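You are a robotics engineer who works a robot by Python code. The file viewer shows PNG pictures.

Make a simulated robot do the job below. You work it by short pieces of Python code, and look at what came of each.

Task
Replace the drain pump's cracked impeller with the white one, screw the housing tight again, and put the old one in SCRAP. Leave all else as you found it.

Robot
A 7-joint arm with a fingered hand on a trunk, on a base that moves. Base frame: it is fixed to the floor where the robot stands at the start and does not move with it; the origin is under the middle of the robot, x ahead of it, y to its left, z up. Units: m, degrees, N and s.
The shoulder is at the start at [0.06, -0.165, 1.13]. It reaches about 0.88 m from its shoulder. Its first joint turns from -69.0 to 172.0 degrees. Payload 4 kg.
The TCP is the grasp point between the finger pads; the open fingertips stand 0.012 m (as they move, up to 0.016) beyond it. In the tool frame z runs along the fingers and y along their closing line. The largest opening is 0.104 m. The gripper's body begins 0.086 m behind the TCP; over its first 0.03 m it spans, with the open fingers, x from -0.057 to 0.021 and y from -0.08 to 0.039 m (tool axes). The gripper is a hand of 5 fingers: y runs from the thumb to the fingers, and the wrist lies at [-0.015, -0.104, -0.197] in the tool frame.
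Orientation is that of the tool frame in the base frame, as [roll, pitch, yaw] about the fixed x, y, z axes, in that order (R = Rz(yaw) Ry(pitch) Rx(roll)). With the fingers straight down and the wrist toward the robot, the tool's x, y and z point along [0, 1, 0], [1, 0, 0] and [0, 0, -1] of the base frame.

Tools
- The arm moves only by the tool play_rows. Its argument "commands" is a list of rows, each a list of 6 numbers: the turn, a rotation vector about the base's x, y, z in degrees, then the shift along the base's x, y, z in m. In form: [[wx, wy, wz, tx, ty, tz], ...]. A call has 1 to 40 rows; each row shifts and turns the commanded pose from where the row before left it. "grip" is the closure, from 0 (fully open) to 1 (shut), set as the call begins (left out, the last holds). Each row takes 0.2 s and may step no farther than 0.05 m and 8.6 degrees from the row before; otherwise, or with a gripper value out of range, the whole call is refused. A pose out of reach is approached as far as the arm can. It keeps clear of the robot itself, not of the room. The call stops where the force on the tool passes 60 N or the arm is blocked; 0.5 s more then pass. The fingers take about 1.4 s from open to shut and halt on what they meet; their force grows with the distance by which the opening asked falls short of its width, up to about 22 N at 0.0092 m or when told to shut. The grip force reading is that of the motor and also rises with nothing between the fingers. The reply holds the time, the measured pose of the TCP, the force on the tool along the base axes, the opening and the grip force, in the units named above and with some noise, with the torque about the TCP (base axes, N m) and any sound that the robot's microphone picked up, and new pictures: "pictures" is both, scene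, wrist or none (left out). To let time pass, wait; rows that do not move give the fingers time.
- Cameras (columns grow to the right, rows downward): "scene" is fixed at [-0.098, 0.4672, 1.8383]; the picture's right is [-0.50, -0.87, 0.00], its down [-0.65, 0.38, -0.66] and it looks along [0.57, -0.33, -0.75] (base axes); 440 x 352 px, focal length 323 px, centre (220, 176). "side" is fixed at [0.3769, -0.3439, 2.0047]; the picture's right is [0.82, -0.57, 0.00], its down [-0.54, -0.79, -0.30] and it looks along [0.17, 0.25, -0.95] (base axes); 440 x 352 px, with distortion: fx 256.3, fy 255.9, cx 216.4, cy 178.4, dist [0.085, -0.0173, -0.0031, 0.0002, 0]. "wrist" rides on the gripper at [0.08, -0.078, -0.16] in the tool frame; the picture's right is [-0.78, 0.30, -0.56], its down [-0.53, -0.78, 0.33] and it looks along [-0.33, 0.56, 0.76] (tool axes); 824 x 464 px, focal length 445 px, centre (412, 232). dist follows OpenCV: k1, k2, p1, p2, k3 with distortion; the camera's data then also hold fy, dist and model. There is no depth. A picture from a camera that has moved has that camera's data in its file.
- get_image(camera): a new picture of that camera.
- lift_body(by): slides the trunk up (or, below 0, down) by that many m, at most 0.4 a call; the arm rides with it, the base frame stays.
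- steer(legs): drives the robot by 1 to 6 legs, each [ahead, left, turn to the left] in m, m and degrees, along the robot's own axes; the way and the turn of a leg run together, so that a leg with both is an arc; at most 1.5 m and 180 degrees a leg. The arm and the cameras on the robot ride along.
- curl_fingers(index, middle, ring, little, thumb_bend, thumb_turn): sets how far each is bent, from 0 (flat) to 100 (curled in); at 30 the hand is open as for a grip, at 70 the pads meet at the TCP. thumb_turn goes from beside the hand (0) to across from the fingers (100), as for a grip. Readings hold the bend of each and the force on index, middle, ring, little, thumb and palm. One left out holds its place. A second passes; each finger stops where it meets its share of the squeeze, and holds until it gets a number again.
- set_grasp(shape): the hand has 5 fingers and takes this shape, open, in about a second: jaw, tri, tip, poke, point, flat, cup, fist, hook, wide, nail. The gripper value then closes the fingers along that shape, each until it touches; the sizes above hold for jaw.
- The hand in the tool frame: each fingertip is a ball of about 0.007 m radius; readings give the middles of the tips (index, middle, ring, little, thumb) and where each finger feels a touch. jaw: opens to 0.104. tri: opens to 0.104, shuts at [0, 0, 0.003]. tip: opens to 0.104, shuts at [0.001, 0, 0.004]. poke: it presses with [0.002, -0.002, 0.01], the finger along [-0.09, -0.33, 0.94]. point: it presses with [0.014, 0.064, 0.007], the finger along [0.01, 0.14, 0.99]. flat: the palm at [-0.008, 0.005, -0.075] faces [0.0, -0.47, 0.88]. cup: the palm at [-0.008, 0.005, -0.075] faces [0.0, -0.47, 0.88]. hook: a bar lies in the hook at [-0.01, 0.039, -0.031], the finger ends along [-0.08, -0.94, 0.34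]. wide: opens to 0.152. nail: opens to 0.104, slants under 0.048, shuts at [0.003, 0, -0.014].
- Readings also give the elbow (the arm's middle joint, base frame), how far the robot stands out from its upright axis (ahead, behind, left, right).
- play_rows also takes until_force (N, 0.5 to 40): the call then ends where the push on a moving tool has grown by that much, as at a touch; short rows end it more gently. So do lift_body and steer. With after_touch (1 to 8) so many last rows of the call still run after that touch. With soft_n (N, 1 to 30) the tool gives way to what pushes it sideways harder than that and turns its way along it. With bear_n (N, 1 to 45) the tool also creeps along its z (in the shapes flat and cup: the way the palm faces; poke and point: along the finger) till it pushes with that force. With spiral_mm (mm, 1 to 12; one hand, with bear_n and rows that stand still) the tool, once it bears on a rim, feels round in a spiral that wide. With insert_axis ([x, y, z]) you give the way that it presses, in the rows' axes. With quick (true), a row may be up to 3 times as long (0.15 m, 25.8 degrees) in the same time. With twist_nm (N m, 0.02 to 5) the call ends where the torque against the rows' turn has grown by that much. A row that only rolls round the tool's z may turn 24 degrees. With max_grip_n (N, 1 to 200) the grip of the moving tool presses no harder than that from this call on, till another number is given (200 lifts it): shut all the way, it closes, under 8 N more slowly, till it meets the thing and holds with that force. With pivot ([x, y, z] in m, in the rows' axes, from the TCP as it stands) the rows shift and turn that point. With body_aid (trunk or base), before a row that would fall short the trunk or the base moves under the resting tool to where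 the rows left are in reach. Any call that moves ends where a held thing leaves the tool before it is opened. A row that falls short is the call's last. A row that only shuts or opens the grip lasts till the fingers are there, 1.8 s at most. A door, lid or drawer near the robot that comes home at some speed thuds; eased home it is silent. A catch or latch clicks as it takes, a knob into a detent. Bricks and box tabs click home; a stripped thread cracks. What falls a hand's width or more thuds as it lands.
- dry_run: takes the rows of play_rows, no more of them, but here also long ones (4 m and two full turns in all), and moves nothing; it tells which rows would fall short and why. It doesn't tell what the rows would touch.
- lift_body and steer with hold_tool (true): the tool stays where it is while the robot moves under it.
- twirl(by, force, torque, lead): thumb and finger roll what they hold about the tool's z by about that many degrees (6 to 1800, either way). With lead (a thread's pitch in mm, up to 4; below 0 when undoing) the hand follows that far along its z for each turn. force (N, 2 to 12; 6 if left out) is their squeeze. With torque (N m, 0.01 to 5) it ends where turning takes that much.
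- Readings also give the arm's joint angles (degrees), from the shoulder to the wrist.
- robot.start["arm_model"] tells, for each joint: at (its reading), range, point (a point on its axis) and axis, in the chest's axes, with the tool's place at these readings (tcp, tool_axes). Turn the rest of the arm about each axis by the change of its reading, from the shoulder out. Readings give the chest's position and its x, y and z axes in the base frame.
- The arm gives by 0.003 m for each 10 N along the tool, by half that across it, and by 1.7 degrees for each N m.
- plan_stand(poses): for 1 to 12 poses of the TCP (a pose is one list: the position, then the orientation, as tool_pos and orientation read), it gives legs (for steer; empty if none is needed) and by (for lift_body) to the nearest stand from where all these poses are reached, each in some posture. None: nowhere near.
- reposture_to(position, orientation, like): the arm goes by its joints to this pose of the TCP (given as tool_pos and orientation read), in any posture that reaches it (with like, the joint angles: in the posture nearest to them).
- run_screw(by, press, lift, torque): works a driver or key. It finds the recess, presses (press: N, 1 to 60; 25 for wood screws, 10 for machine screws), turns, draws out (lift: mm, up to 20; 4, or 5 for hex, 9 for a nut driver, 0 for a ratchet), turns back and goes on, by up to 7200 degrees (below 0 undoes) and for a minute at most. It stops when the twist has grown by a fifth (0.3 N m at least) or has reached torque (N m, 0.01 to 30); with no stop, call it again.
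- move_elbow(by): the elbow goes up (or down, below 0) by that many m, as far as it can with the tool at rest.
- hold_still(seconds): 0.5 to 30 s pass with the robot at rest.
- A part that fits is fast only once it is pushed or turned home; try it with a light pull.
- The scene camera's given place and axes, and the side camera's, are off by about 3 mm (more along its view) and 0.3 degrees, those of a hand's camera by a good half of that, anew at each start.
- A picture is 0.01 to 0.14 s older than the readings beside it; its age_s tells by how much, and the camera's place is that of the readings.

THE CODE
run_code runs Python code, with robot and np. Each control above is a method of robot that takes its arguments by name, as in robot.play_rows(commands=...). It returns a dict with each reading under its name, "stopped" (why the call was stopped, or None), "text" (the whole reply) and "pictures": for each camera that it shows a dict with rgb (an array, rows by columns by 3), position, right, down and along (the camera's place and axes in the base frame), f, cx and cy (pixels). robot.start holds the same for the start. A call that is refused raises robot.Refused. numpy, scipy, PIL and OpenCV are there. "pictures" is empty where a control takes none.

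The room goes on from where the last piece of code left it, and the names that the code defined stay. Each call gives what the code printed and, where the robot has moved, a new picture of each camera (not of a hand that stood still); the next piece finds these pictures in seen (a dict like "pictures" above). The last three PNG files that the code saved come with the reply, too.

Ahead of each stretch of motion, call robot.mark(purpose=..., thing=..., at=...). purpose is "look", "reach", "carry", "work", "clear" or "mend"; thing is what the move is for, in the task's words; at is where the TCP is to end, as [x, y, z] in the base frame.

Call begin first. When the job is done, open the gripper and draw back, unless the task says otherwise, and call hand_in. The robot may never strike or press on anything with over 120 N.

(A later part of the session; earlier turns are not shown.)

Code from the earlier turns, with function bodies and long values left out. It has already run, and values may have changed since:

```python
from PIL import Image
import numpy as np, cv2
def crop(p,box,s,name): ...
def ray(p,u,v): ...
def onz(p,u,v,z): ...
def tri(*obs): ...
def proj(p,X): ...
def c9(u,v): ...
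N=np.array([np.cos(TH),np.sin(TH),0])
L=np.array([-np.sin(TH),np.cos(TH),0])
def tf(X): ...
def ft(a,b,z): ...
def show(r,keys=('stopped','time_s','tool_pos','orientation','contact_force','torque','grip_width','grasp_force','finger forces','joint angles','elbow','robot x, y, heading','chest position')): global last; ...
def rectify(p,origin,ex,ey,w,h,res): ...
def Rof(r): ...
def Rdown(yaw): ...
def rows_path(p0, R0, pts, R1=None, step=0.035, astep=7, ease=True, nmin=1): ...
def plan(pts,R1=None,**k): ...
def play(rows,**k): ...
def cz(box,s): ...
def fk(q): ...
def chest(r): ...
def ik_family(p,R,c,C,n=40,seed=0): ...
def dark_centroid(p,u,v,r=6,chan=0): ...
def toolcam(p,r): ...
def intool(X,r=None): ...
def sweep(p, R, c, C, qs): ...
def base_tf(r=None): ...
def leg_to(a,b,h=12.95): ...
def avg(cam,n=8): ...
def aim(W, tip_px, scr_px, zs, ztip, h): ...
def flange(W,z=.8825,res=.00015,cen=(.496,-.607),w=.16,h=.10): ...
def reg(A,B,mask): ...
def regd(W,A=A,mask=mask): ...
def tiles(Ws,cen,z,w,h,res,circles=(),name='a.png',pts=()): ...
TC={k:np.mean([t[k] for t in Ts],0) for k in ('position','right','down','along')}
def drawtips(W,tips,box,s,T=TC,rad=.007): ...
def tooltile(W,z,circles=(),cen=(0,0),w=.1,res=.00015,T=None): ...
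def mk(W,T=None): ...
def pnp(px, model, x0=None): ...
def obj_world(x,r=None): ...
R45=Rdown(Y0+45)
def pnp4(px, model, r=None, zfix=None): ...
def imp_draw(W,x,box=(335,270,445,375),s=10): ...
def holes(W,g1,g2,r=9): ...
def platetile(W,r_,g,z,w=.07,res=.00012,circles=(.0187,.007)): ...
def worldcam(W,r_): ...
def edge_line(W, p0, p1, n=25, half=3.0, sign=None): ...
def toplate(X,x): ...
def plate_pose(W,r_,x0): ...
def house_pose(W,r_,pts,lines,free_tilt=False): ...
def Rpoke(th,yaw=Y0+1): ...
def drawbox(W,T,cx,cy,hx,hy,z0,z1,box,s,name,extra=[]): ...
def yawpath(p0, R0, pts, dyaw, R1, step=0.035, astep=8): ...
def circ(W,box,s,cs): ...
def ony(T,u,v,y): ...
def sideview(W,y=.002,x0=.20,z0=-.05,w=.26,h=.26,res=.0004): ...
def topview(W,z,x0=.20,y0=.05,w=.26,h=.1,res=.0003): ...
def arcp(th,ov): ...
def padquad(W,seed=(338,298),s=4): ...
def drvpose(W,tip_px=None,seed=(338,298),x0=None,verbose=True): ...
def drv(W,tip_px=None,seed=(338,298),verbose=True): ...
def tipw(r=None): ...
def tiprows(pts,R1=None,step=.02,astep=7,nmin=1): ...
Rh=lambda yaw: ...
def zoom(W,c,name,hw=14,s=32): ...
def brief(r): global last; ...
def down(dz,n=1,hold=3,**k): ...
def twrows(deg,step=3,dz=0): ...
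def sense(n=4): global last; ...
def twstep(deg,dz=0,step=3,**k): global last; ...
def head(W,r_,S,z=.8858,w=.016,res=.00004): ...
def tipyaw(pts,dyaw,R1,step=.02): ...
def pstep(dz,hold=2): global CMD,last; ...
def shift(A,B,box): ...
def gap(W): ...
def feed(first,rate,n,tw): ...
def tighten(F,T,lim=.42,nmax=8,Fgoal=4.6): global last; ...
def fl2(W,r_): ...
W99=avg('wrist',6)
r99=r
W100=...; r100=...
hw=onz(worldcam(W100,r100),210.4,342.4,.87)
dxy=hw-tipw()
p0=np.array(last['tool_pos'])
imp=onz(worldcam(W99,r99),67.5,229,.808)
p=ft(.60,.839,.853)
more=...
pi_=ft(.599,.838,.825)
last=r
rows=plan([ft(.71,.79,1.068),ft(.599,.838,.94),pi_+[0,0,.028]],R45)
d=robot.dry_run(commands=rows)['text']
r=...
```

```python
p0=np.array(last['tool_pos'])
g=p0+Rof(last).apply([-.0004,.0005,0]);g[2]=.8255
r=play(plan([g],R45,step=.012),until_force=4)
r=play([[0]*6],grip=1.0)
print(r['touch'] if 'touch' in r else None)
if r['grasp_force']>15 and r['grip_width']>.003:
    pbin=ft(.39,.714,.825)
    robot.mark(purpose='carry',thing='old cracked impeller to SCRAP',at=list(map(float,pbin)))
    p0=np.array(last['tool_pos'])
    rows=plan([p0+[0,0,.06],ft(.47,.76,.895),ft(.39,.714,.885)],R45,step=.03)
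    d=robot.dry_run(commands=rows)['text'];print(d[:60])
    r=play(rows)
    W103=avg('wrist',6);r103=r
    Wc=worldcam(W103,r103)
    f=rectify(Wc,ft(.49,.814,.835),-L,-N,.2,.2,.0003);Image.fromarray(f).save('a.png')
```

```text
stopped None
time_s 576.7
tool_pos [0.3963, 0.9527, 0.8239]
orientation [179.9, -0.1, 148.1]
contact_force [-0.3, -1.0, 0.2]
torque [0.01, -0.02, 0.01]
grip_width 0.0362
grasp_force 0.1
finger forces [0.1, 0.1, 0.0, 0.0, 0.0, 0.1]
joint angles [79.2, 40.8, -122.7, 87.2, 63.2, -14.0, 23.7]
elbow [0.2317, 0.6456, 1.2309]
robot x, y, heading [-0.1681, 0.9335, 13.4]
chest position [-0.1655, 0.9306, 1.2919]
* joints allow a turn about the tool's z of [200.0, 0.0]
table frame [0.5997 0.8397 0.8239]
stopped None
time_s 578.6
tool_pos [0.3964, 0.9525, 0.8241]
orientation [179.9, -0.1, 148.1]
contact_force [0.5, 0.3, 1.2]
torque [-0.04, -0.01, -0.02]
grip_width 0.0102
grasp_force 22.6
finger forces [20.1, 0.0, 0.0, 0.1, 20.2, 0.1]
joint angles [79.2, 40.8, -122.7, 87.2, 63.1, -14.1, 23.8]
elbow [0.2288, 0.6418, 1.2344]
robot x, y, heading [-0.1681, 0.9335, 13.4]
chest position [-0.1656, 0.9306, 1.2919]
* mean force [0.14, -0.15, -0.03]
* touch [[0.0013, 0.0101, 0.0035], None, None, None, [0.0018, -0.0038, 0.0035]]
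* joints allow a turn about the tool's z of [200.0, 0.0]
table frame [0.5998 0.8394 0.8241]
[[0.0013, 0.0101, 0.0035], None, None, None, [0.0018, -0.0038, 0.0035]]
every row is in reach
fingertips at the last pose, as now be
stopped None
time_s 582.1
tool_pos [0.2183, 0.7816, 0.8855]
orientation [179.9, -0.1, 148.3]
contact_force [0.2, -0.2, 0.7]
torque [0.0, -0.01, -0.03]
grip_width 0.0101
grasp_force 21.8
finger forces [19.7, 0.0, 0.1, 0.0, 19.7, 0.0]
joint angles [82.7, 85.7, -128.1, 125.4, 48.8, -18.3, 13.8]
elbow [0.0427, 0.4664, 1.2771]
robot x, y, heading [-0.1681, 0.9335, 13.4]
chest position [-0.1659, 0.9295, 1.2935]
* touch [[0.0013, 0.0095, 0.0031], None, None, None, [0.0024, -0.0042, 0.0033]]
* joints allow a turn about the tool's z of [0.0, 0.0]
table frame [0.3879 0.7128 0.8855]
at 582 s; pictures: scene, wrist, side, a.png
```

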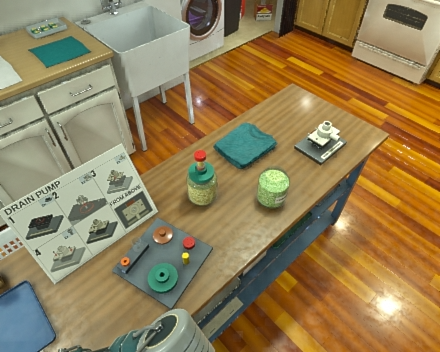

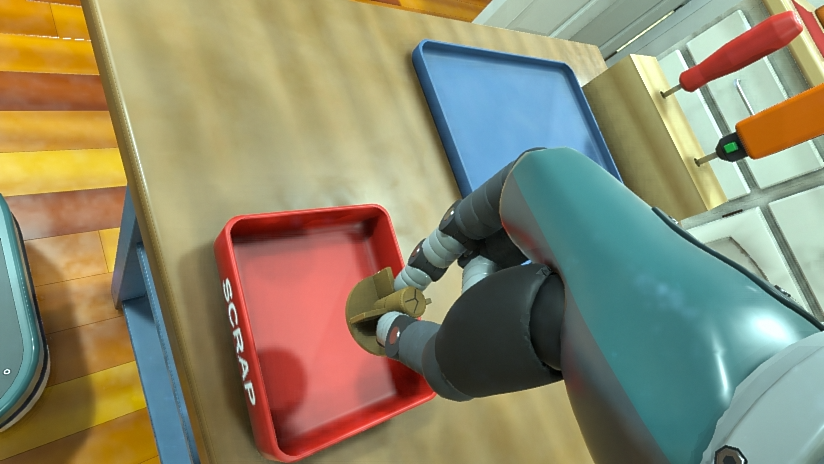

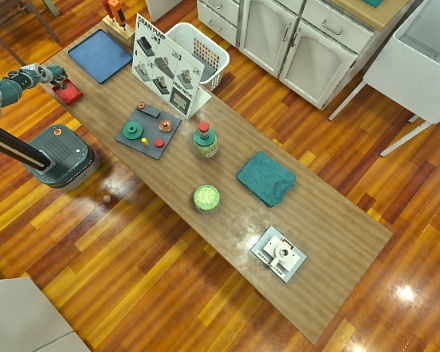

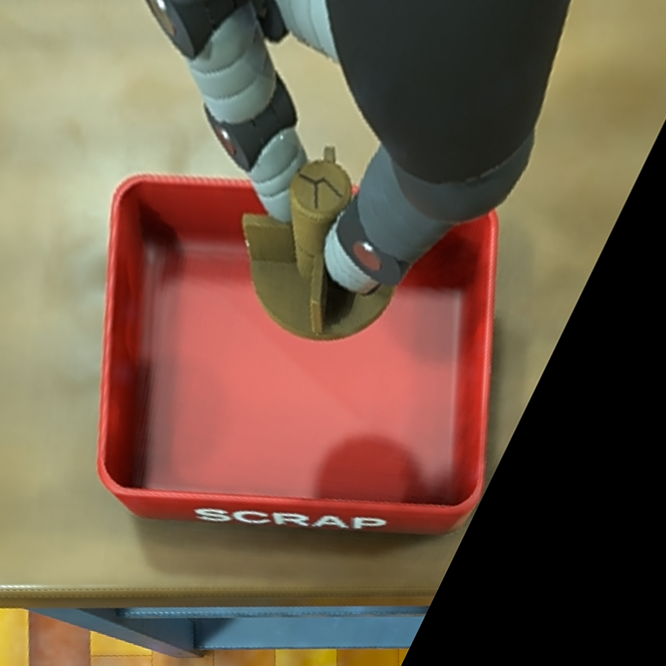

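```python
rows=plan([ft(.388,.722,.862),ft(.388,.722,.838)],R45,step=.02)
r=play(rows)
r=play([[0,0,0,0,0,-.002]]*9,until_force=2.5)
z=r['tool_pos'][2]
if z<.832:
    p0=np.array(last['tool_pos'])
    up=ft(.42,.72,.96)
    robot.mark(purpose='clear',thing='old impeller in SCRAP',at=list(map(float,up)))
    r=play([[0]*6],grip=.66)
    p0=np.array(last['tool_pos'])
    rows=plan([p0+[0,0,.06],up],None,step=.025)
    d=robot.dry_run(commands=rows)['text'];print(d[:200])
```

```text
stopped None
time_s 583.6
tool_pos [0.2178, 0.7923, 0.8376]
orientation [-179.9, -0.2, 147.6]
contact_force [0.6, -0.4, 0.3]
torque [0.03, 0.01, 0.0]
grip_width 0.0101
grasp_force 21.7
finger forces [19.6, 0.0, 0.0, 0.1, 19.5, 0.0]
joint angles [67.8, 78.7, -120.4, 119.6, 25.3, -15.0, 37.0]
elbow [0.0763, 0.4852, 1.2518]
robot x, y, heading [-0.1681, 0.9335, 13.4]
chest position [-0.1657, 0.9296, 1.2935]
* touch [[0.0002, 0.0106, 0.004], None, None, None, [0.0018, -0.0038, 0.0033]]
* joints allow a turn about the tool's z of [150.0, 0.0]
table frame [0.3898 0.7233 0.8376]
stopped stopped in row 9: the force on the tool changed by as much as was asked; the commanded pose now lies on the row's line, as far along as the tool got
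time_s 585.9
tool_pos [0.2182, 0.7926, 0.8254]
orientation [-180.0, -0.2, 147.6]
contact_force [-0.8, 0.6, 1.5]
torque [0.02, 0.0, 0.0]
grip_width 0.0107
grasp_force 21.9
finger forces [20.7, 0.0, 0.0, 0.0, 20.8, 0.0]
joint angles [63.0, 77.4, -117.1, 117.7, 20.6, -14.2, 40.8]
elbow [0.0765, 0.4861, 1.2434]
robot x, y, heading [-0.1681, 0.9335, 13.4]
chest position [-0.166, 0.9297, 1.2935]
* touch [[0.0003, 0.0097, 0.0027], None, None, None, [0.0023, -0.0041, 0.0023]]
* joints allow a turn about the tool's z of [150.0, -10.0]
* stopped in row 9 the force on the tool changed by as much as was asked; the commanded pose now lies on the row's line, as far along as the tool got
table frame [0.3903 0.7235 0.8254]
stopped None
time_s 587.5
tool_pos [0.2181, 0.7925, 0.825]
orientation [-179.9, -0.2, 147.6]
contact_force [0.2, -0.4, -0.5]
torque [-0.01, 0.04, 0.01]
grip_width 0.0371
grasp_force 0.2
finger forces [0.1, 0.0, 0.1, 0.1, 0.0, 0.0]
joint angles [63.0, 77.3, -117.1, 117.7, 20.5, -14.3, 40.9]
elbow [0.0765, 0.4861, 1.2434]
robot x, y, heading [-0.1681, 0.9335, 13.4]
chest position [-0.1658, 0.9296, 1.2935]
* mean force [-0.05, 0.02, 0.48]
* joints allow a turn about the tool's z of [150.0, -10.0]
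table frame [0.3902 0.7235 0.825 ]
every row is in reach
fingertips at the last pose, as now bent (base frame): [[0.261, 0.815, 0.956], [0.253, 0.786, 1.007], [0.265, 0.775, 1.016], [0.275, 0.769, 1.023], [0.233, 0.772, 0.957]]
at 588 s; pictures: scene, wrist, side
```

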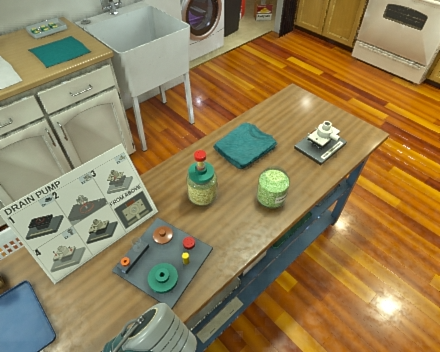

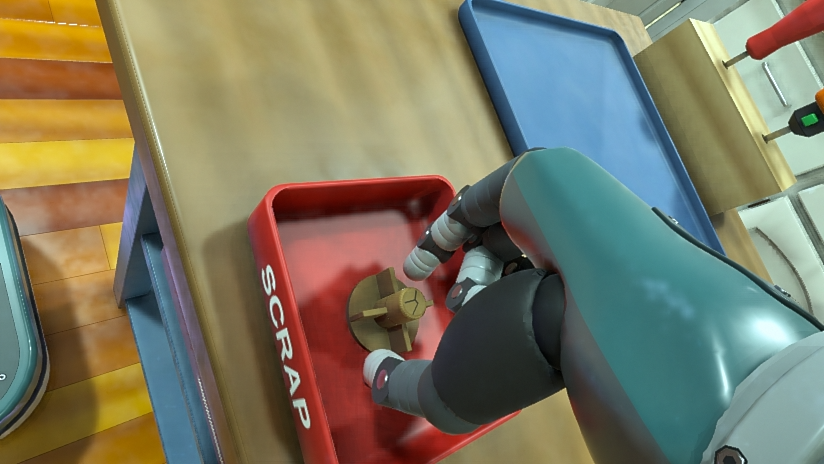

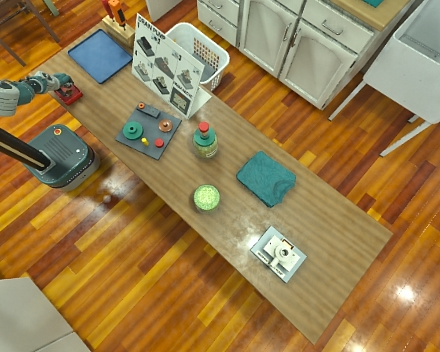

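```python
r=robot.lift_body(by=.11);last=r
p0=np.array(last['tool_pos'])
r=play(plan([p0+[0,0,.05]],None,step=.012),grip=0.0)
SC=avg('scene',6);SD=avg('side',6)
S0=robot.start['pictures']
def big(a,s=2): return np.array(Image.fromarray(a).resize((a.shape[1]*s,a.shape[0]*s),Image.BICUBIC))
Image.fromarray(np.vstack([np.hstack([big(S0['scene']['rgb']),big(SC['rgb'])]),np.hstack([big(S0['side']['rgb']),big(SD['rgb'])])])).save('a.png')
c=lambda a,b,s:np.array(Image.fromarray(a).crop(b).resize(((b[2]-b[0])*s,(b[3]-b[1])*s),Image.BICUBIC))
Image.fromarray(np.vstack([np.hstack([c(S0['side']['rgb'],(40,0,160,110),6),c(SD['rgb'],(40,0,160,110),6)]),np.hstack([c(S0['scene']['rgb'],(250,105,370,215),6),c(SC['rgb'],(250,105,370,215),6)])])).save('b.png')
print(r['grip_width'])
```

```text
stopped None
time_s 591.1
tool_pos [0.2185, 0.7901, 0.9836]
orientation [-179.9, -0.1, 147.6]
contact_force [-0.6, 0.3, 1.3]
torque [0.01, 0.01, -0.05]
grip_width 0.0988
grasp_force 0.0
finger forces [0.0, 0.0, 0.0, 0.1, 0.1, 0.0]
joint angles [77.6, 82.9, -125.0, 124.7, 39.4, -18.2, 24.2]
elbow [0.0581, 0.473, 1.3814]
robot x, y, heading [-0.1681, 0.9335, 13.4]
chest position [-0.1665, 0.9284, 1.4045]
* joints allow a turn about the tool's z of [0.0, 0.0]
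table frame [0.39   0.721  0.9836]
0.0988
at 591 s; pictures: scene, wrist, side, a.png, b.png
```

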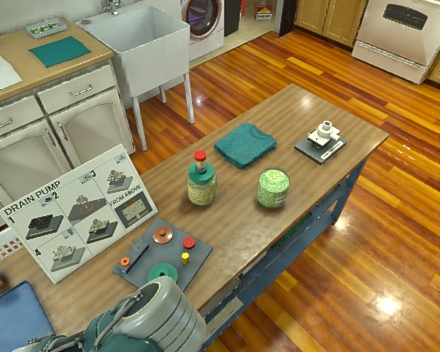

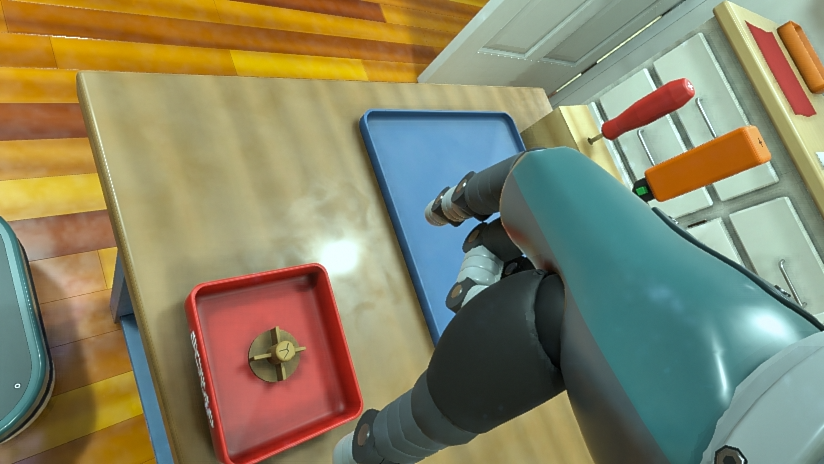

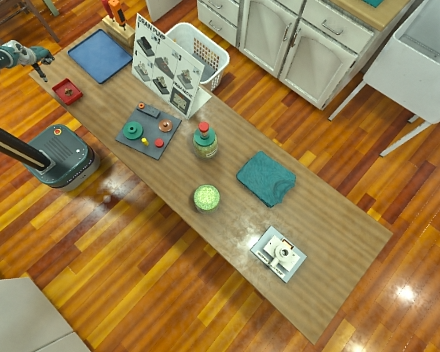

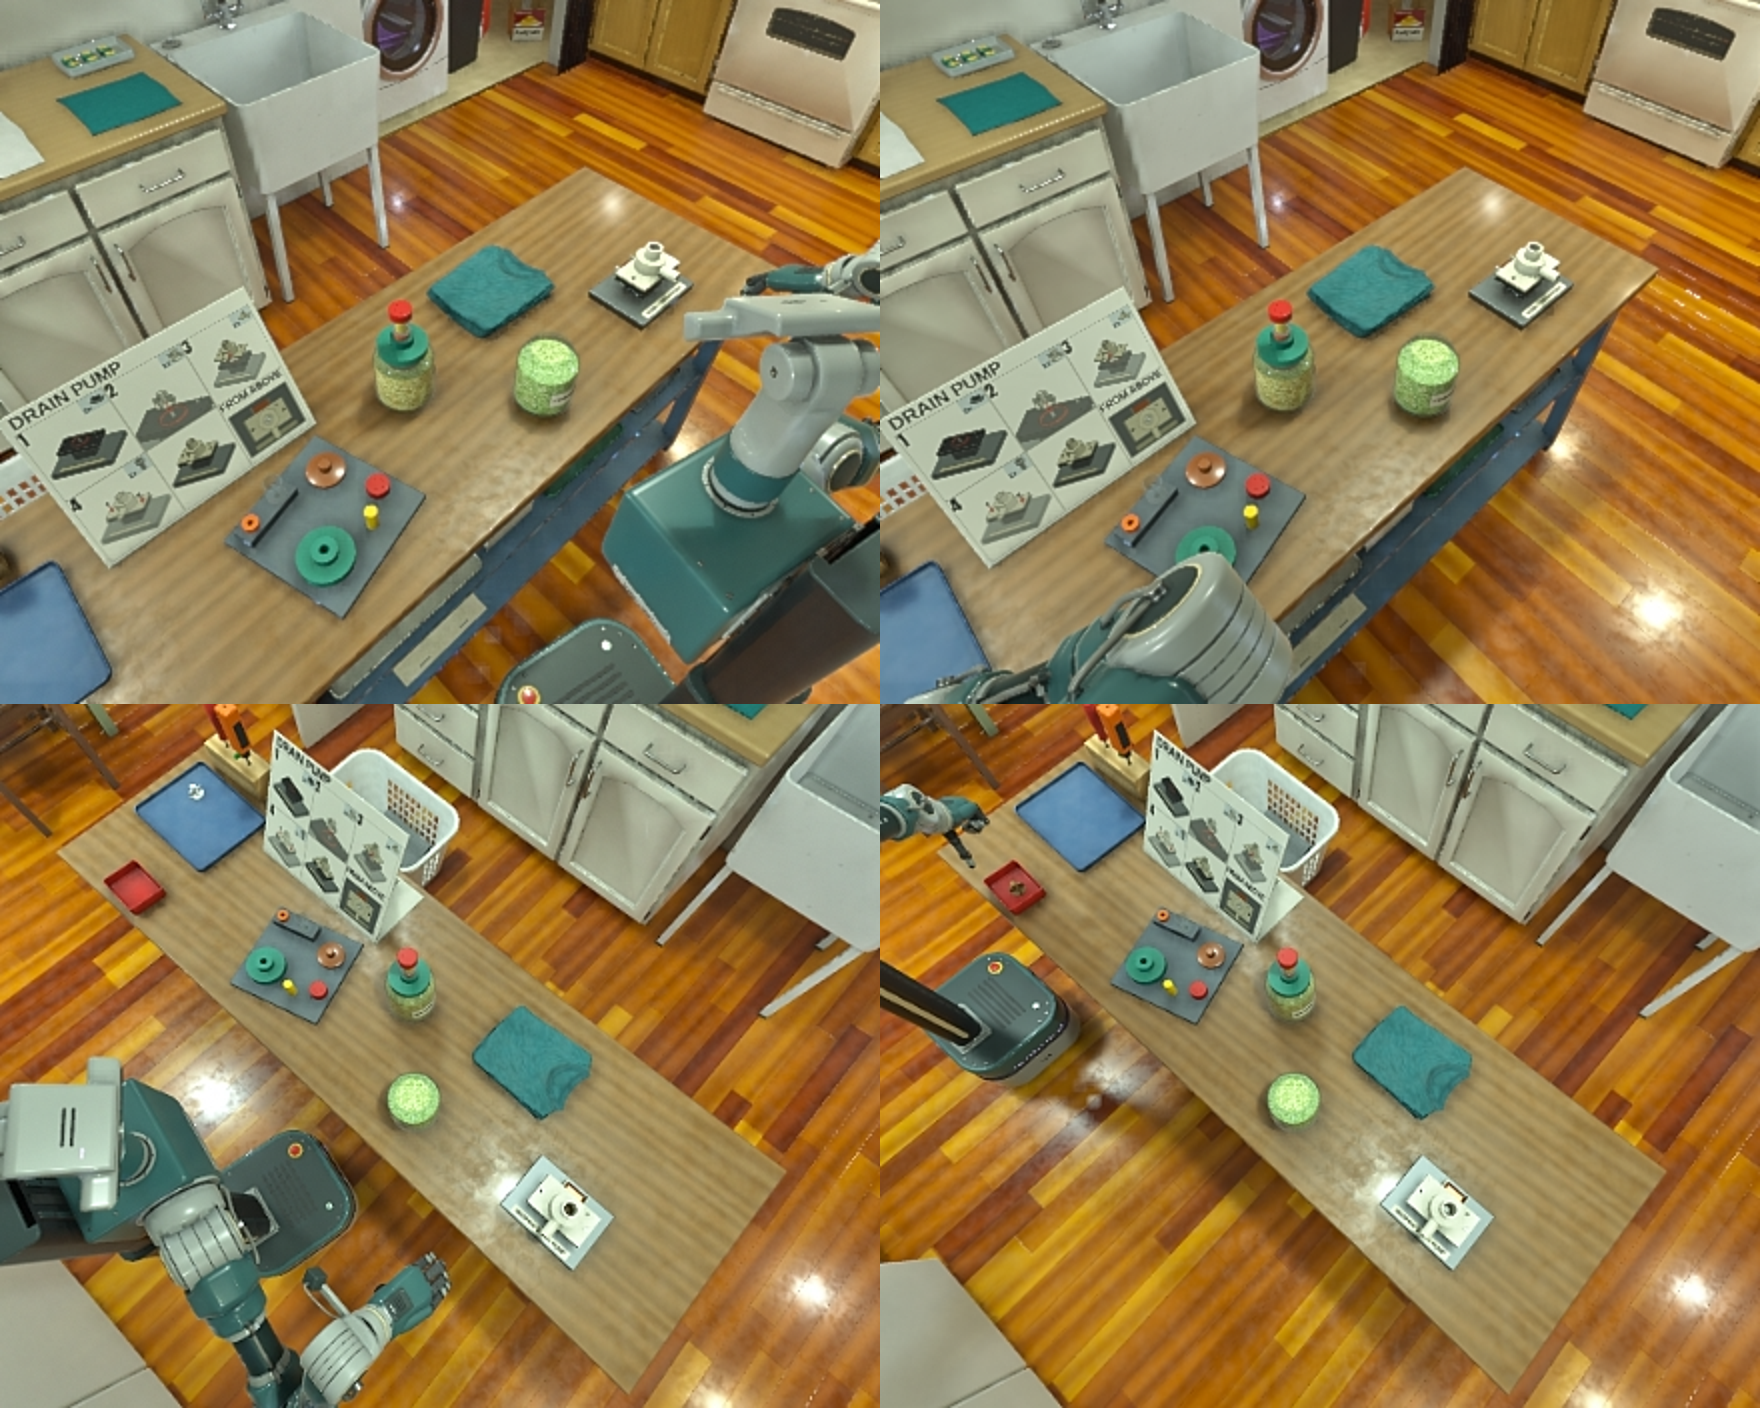

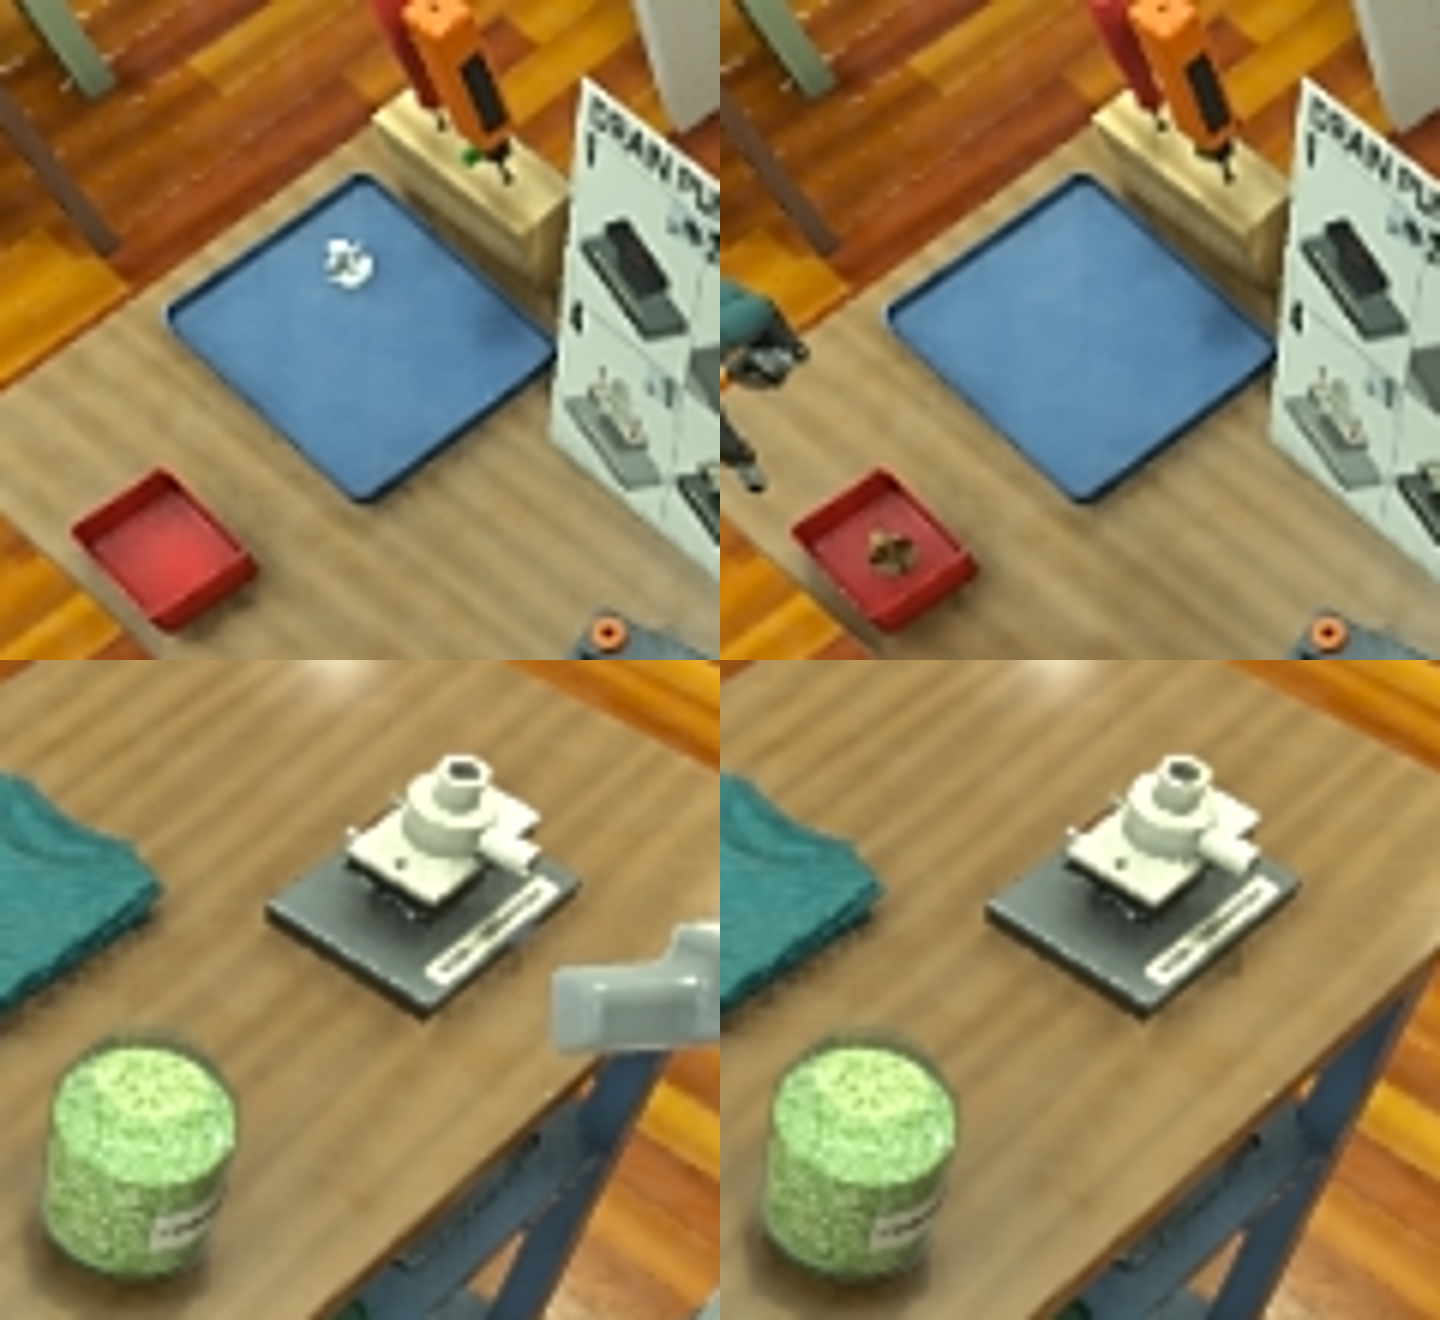

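Request:
hand_in()

```text
Handed in.
```

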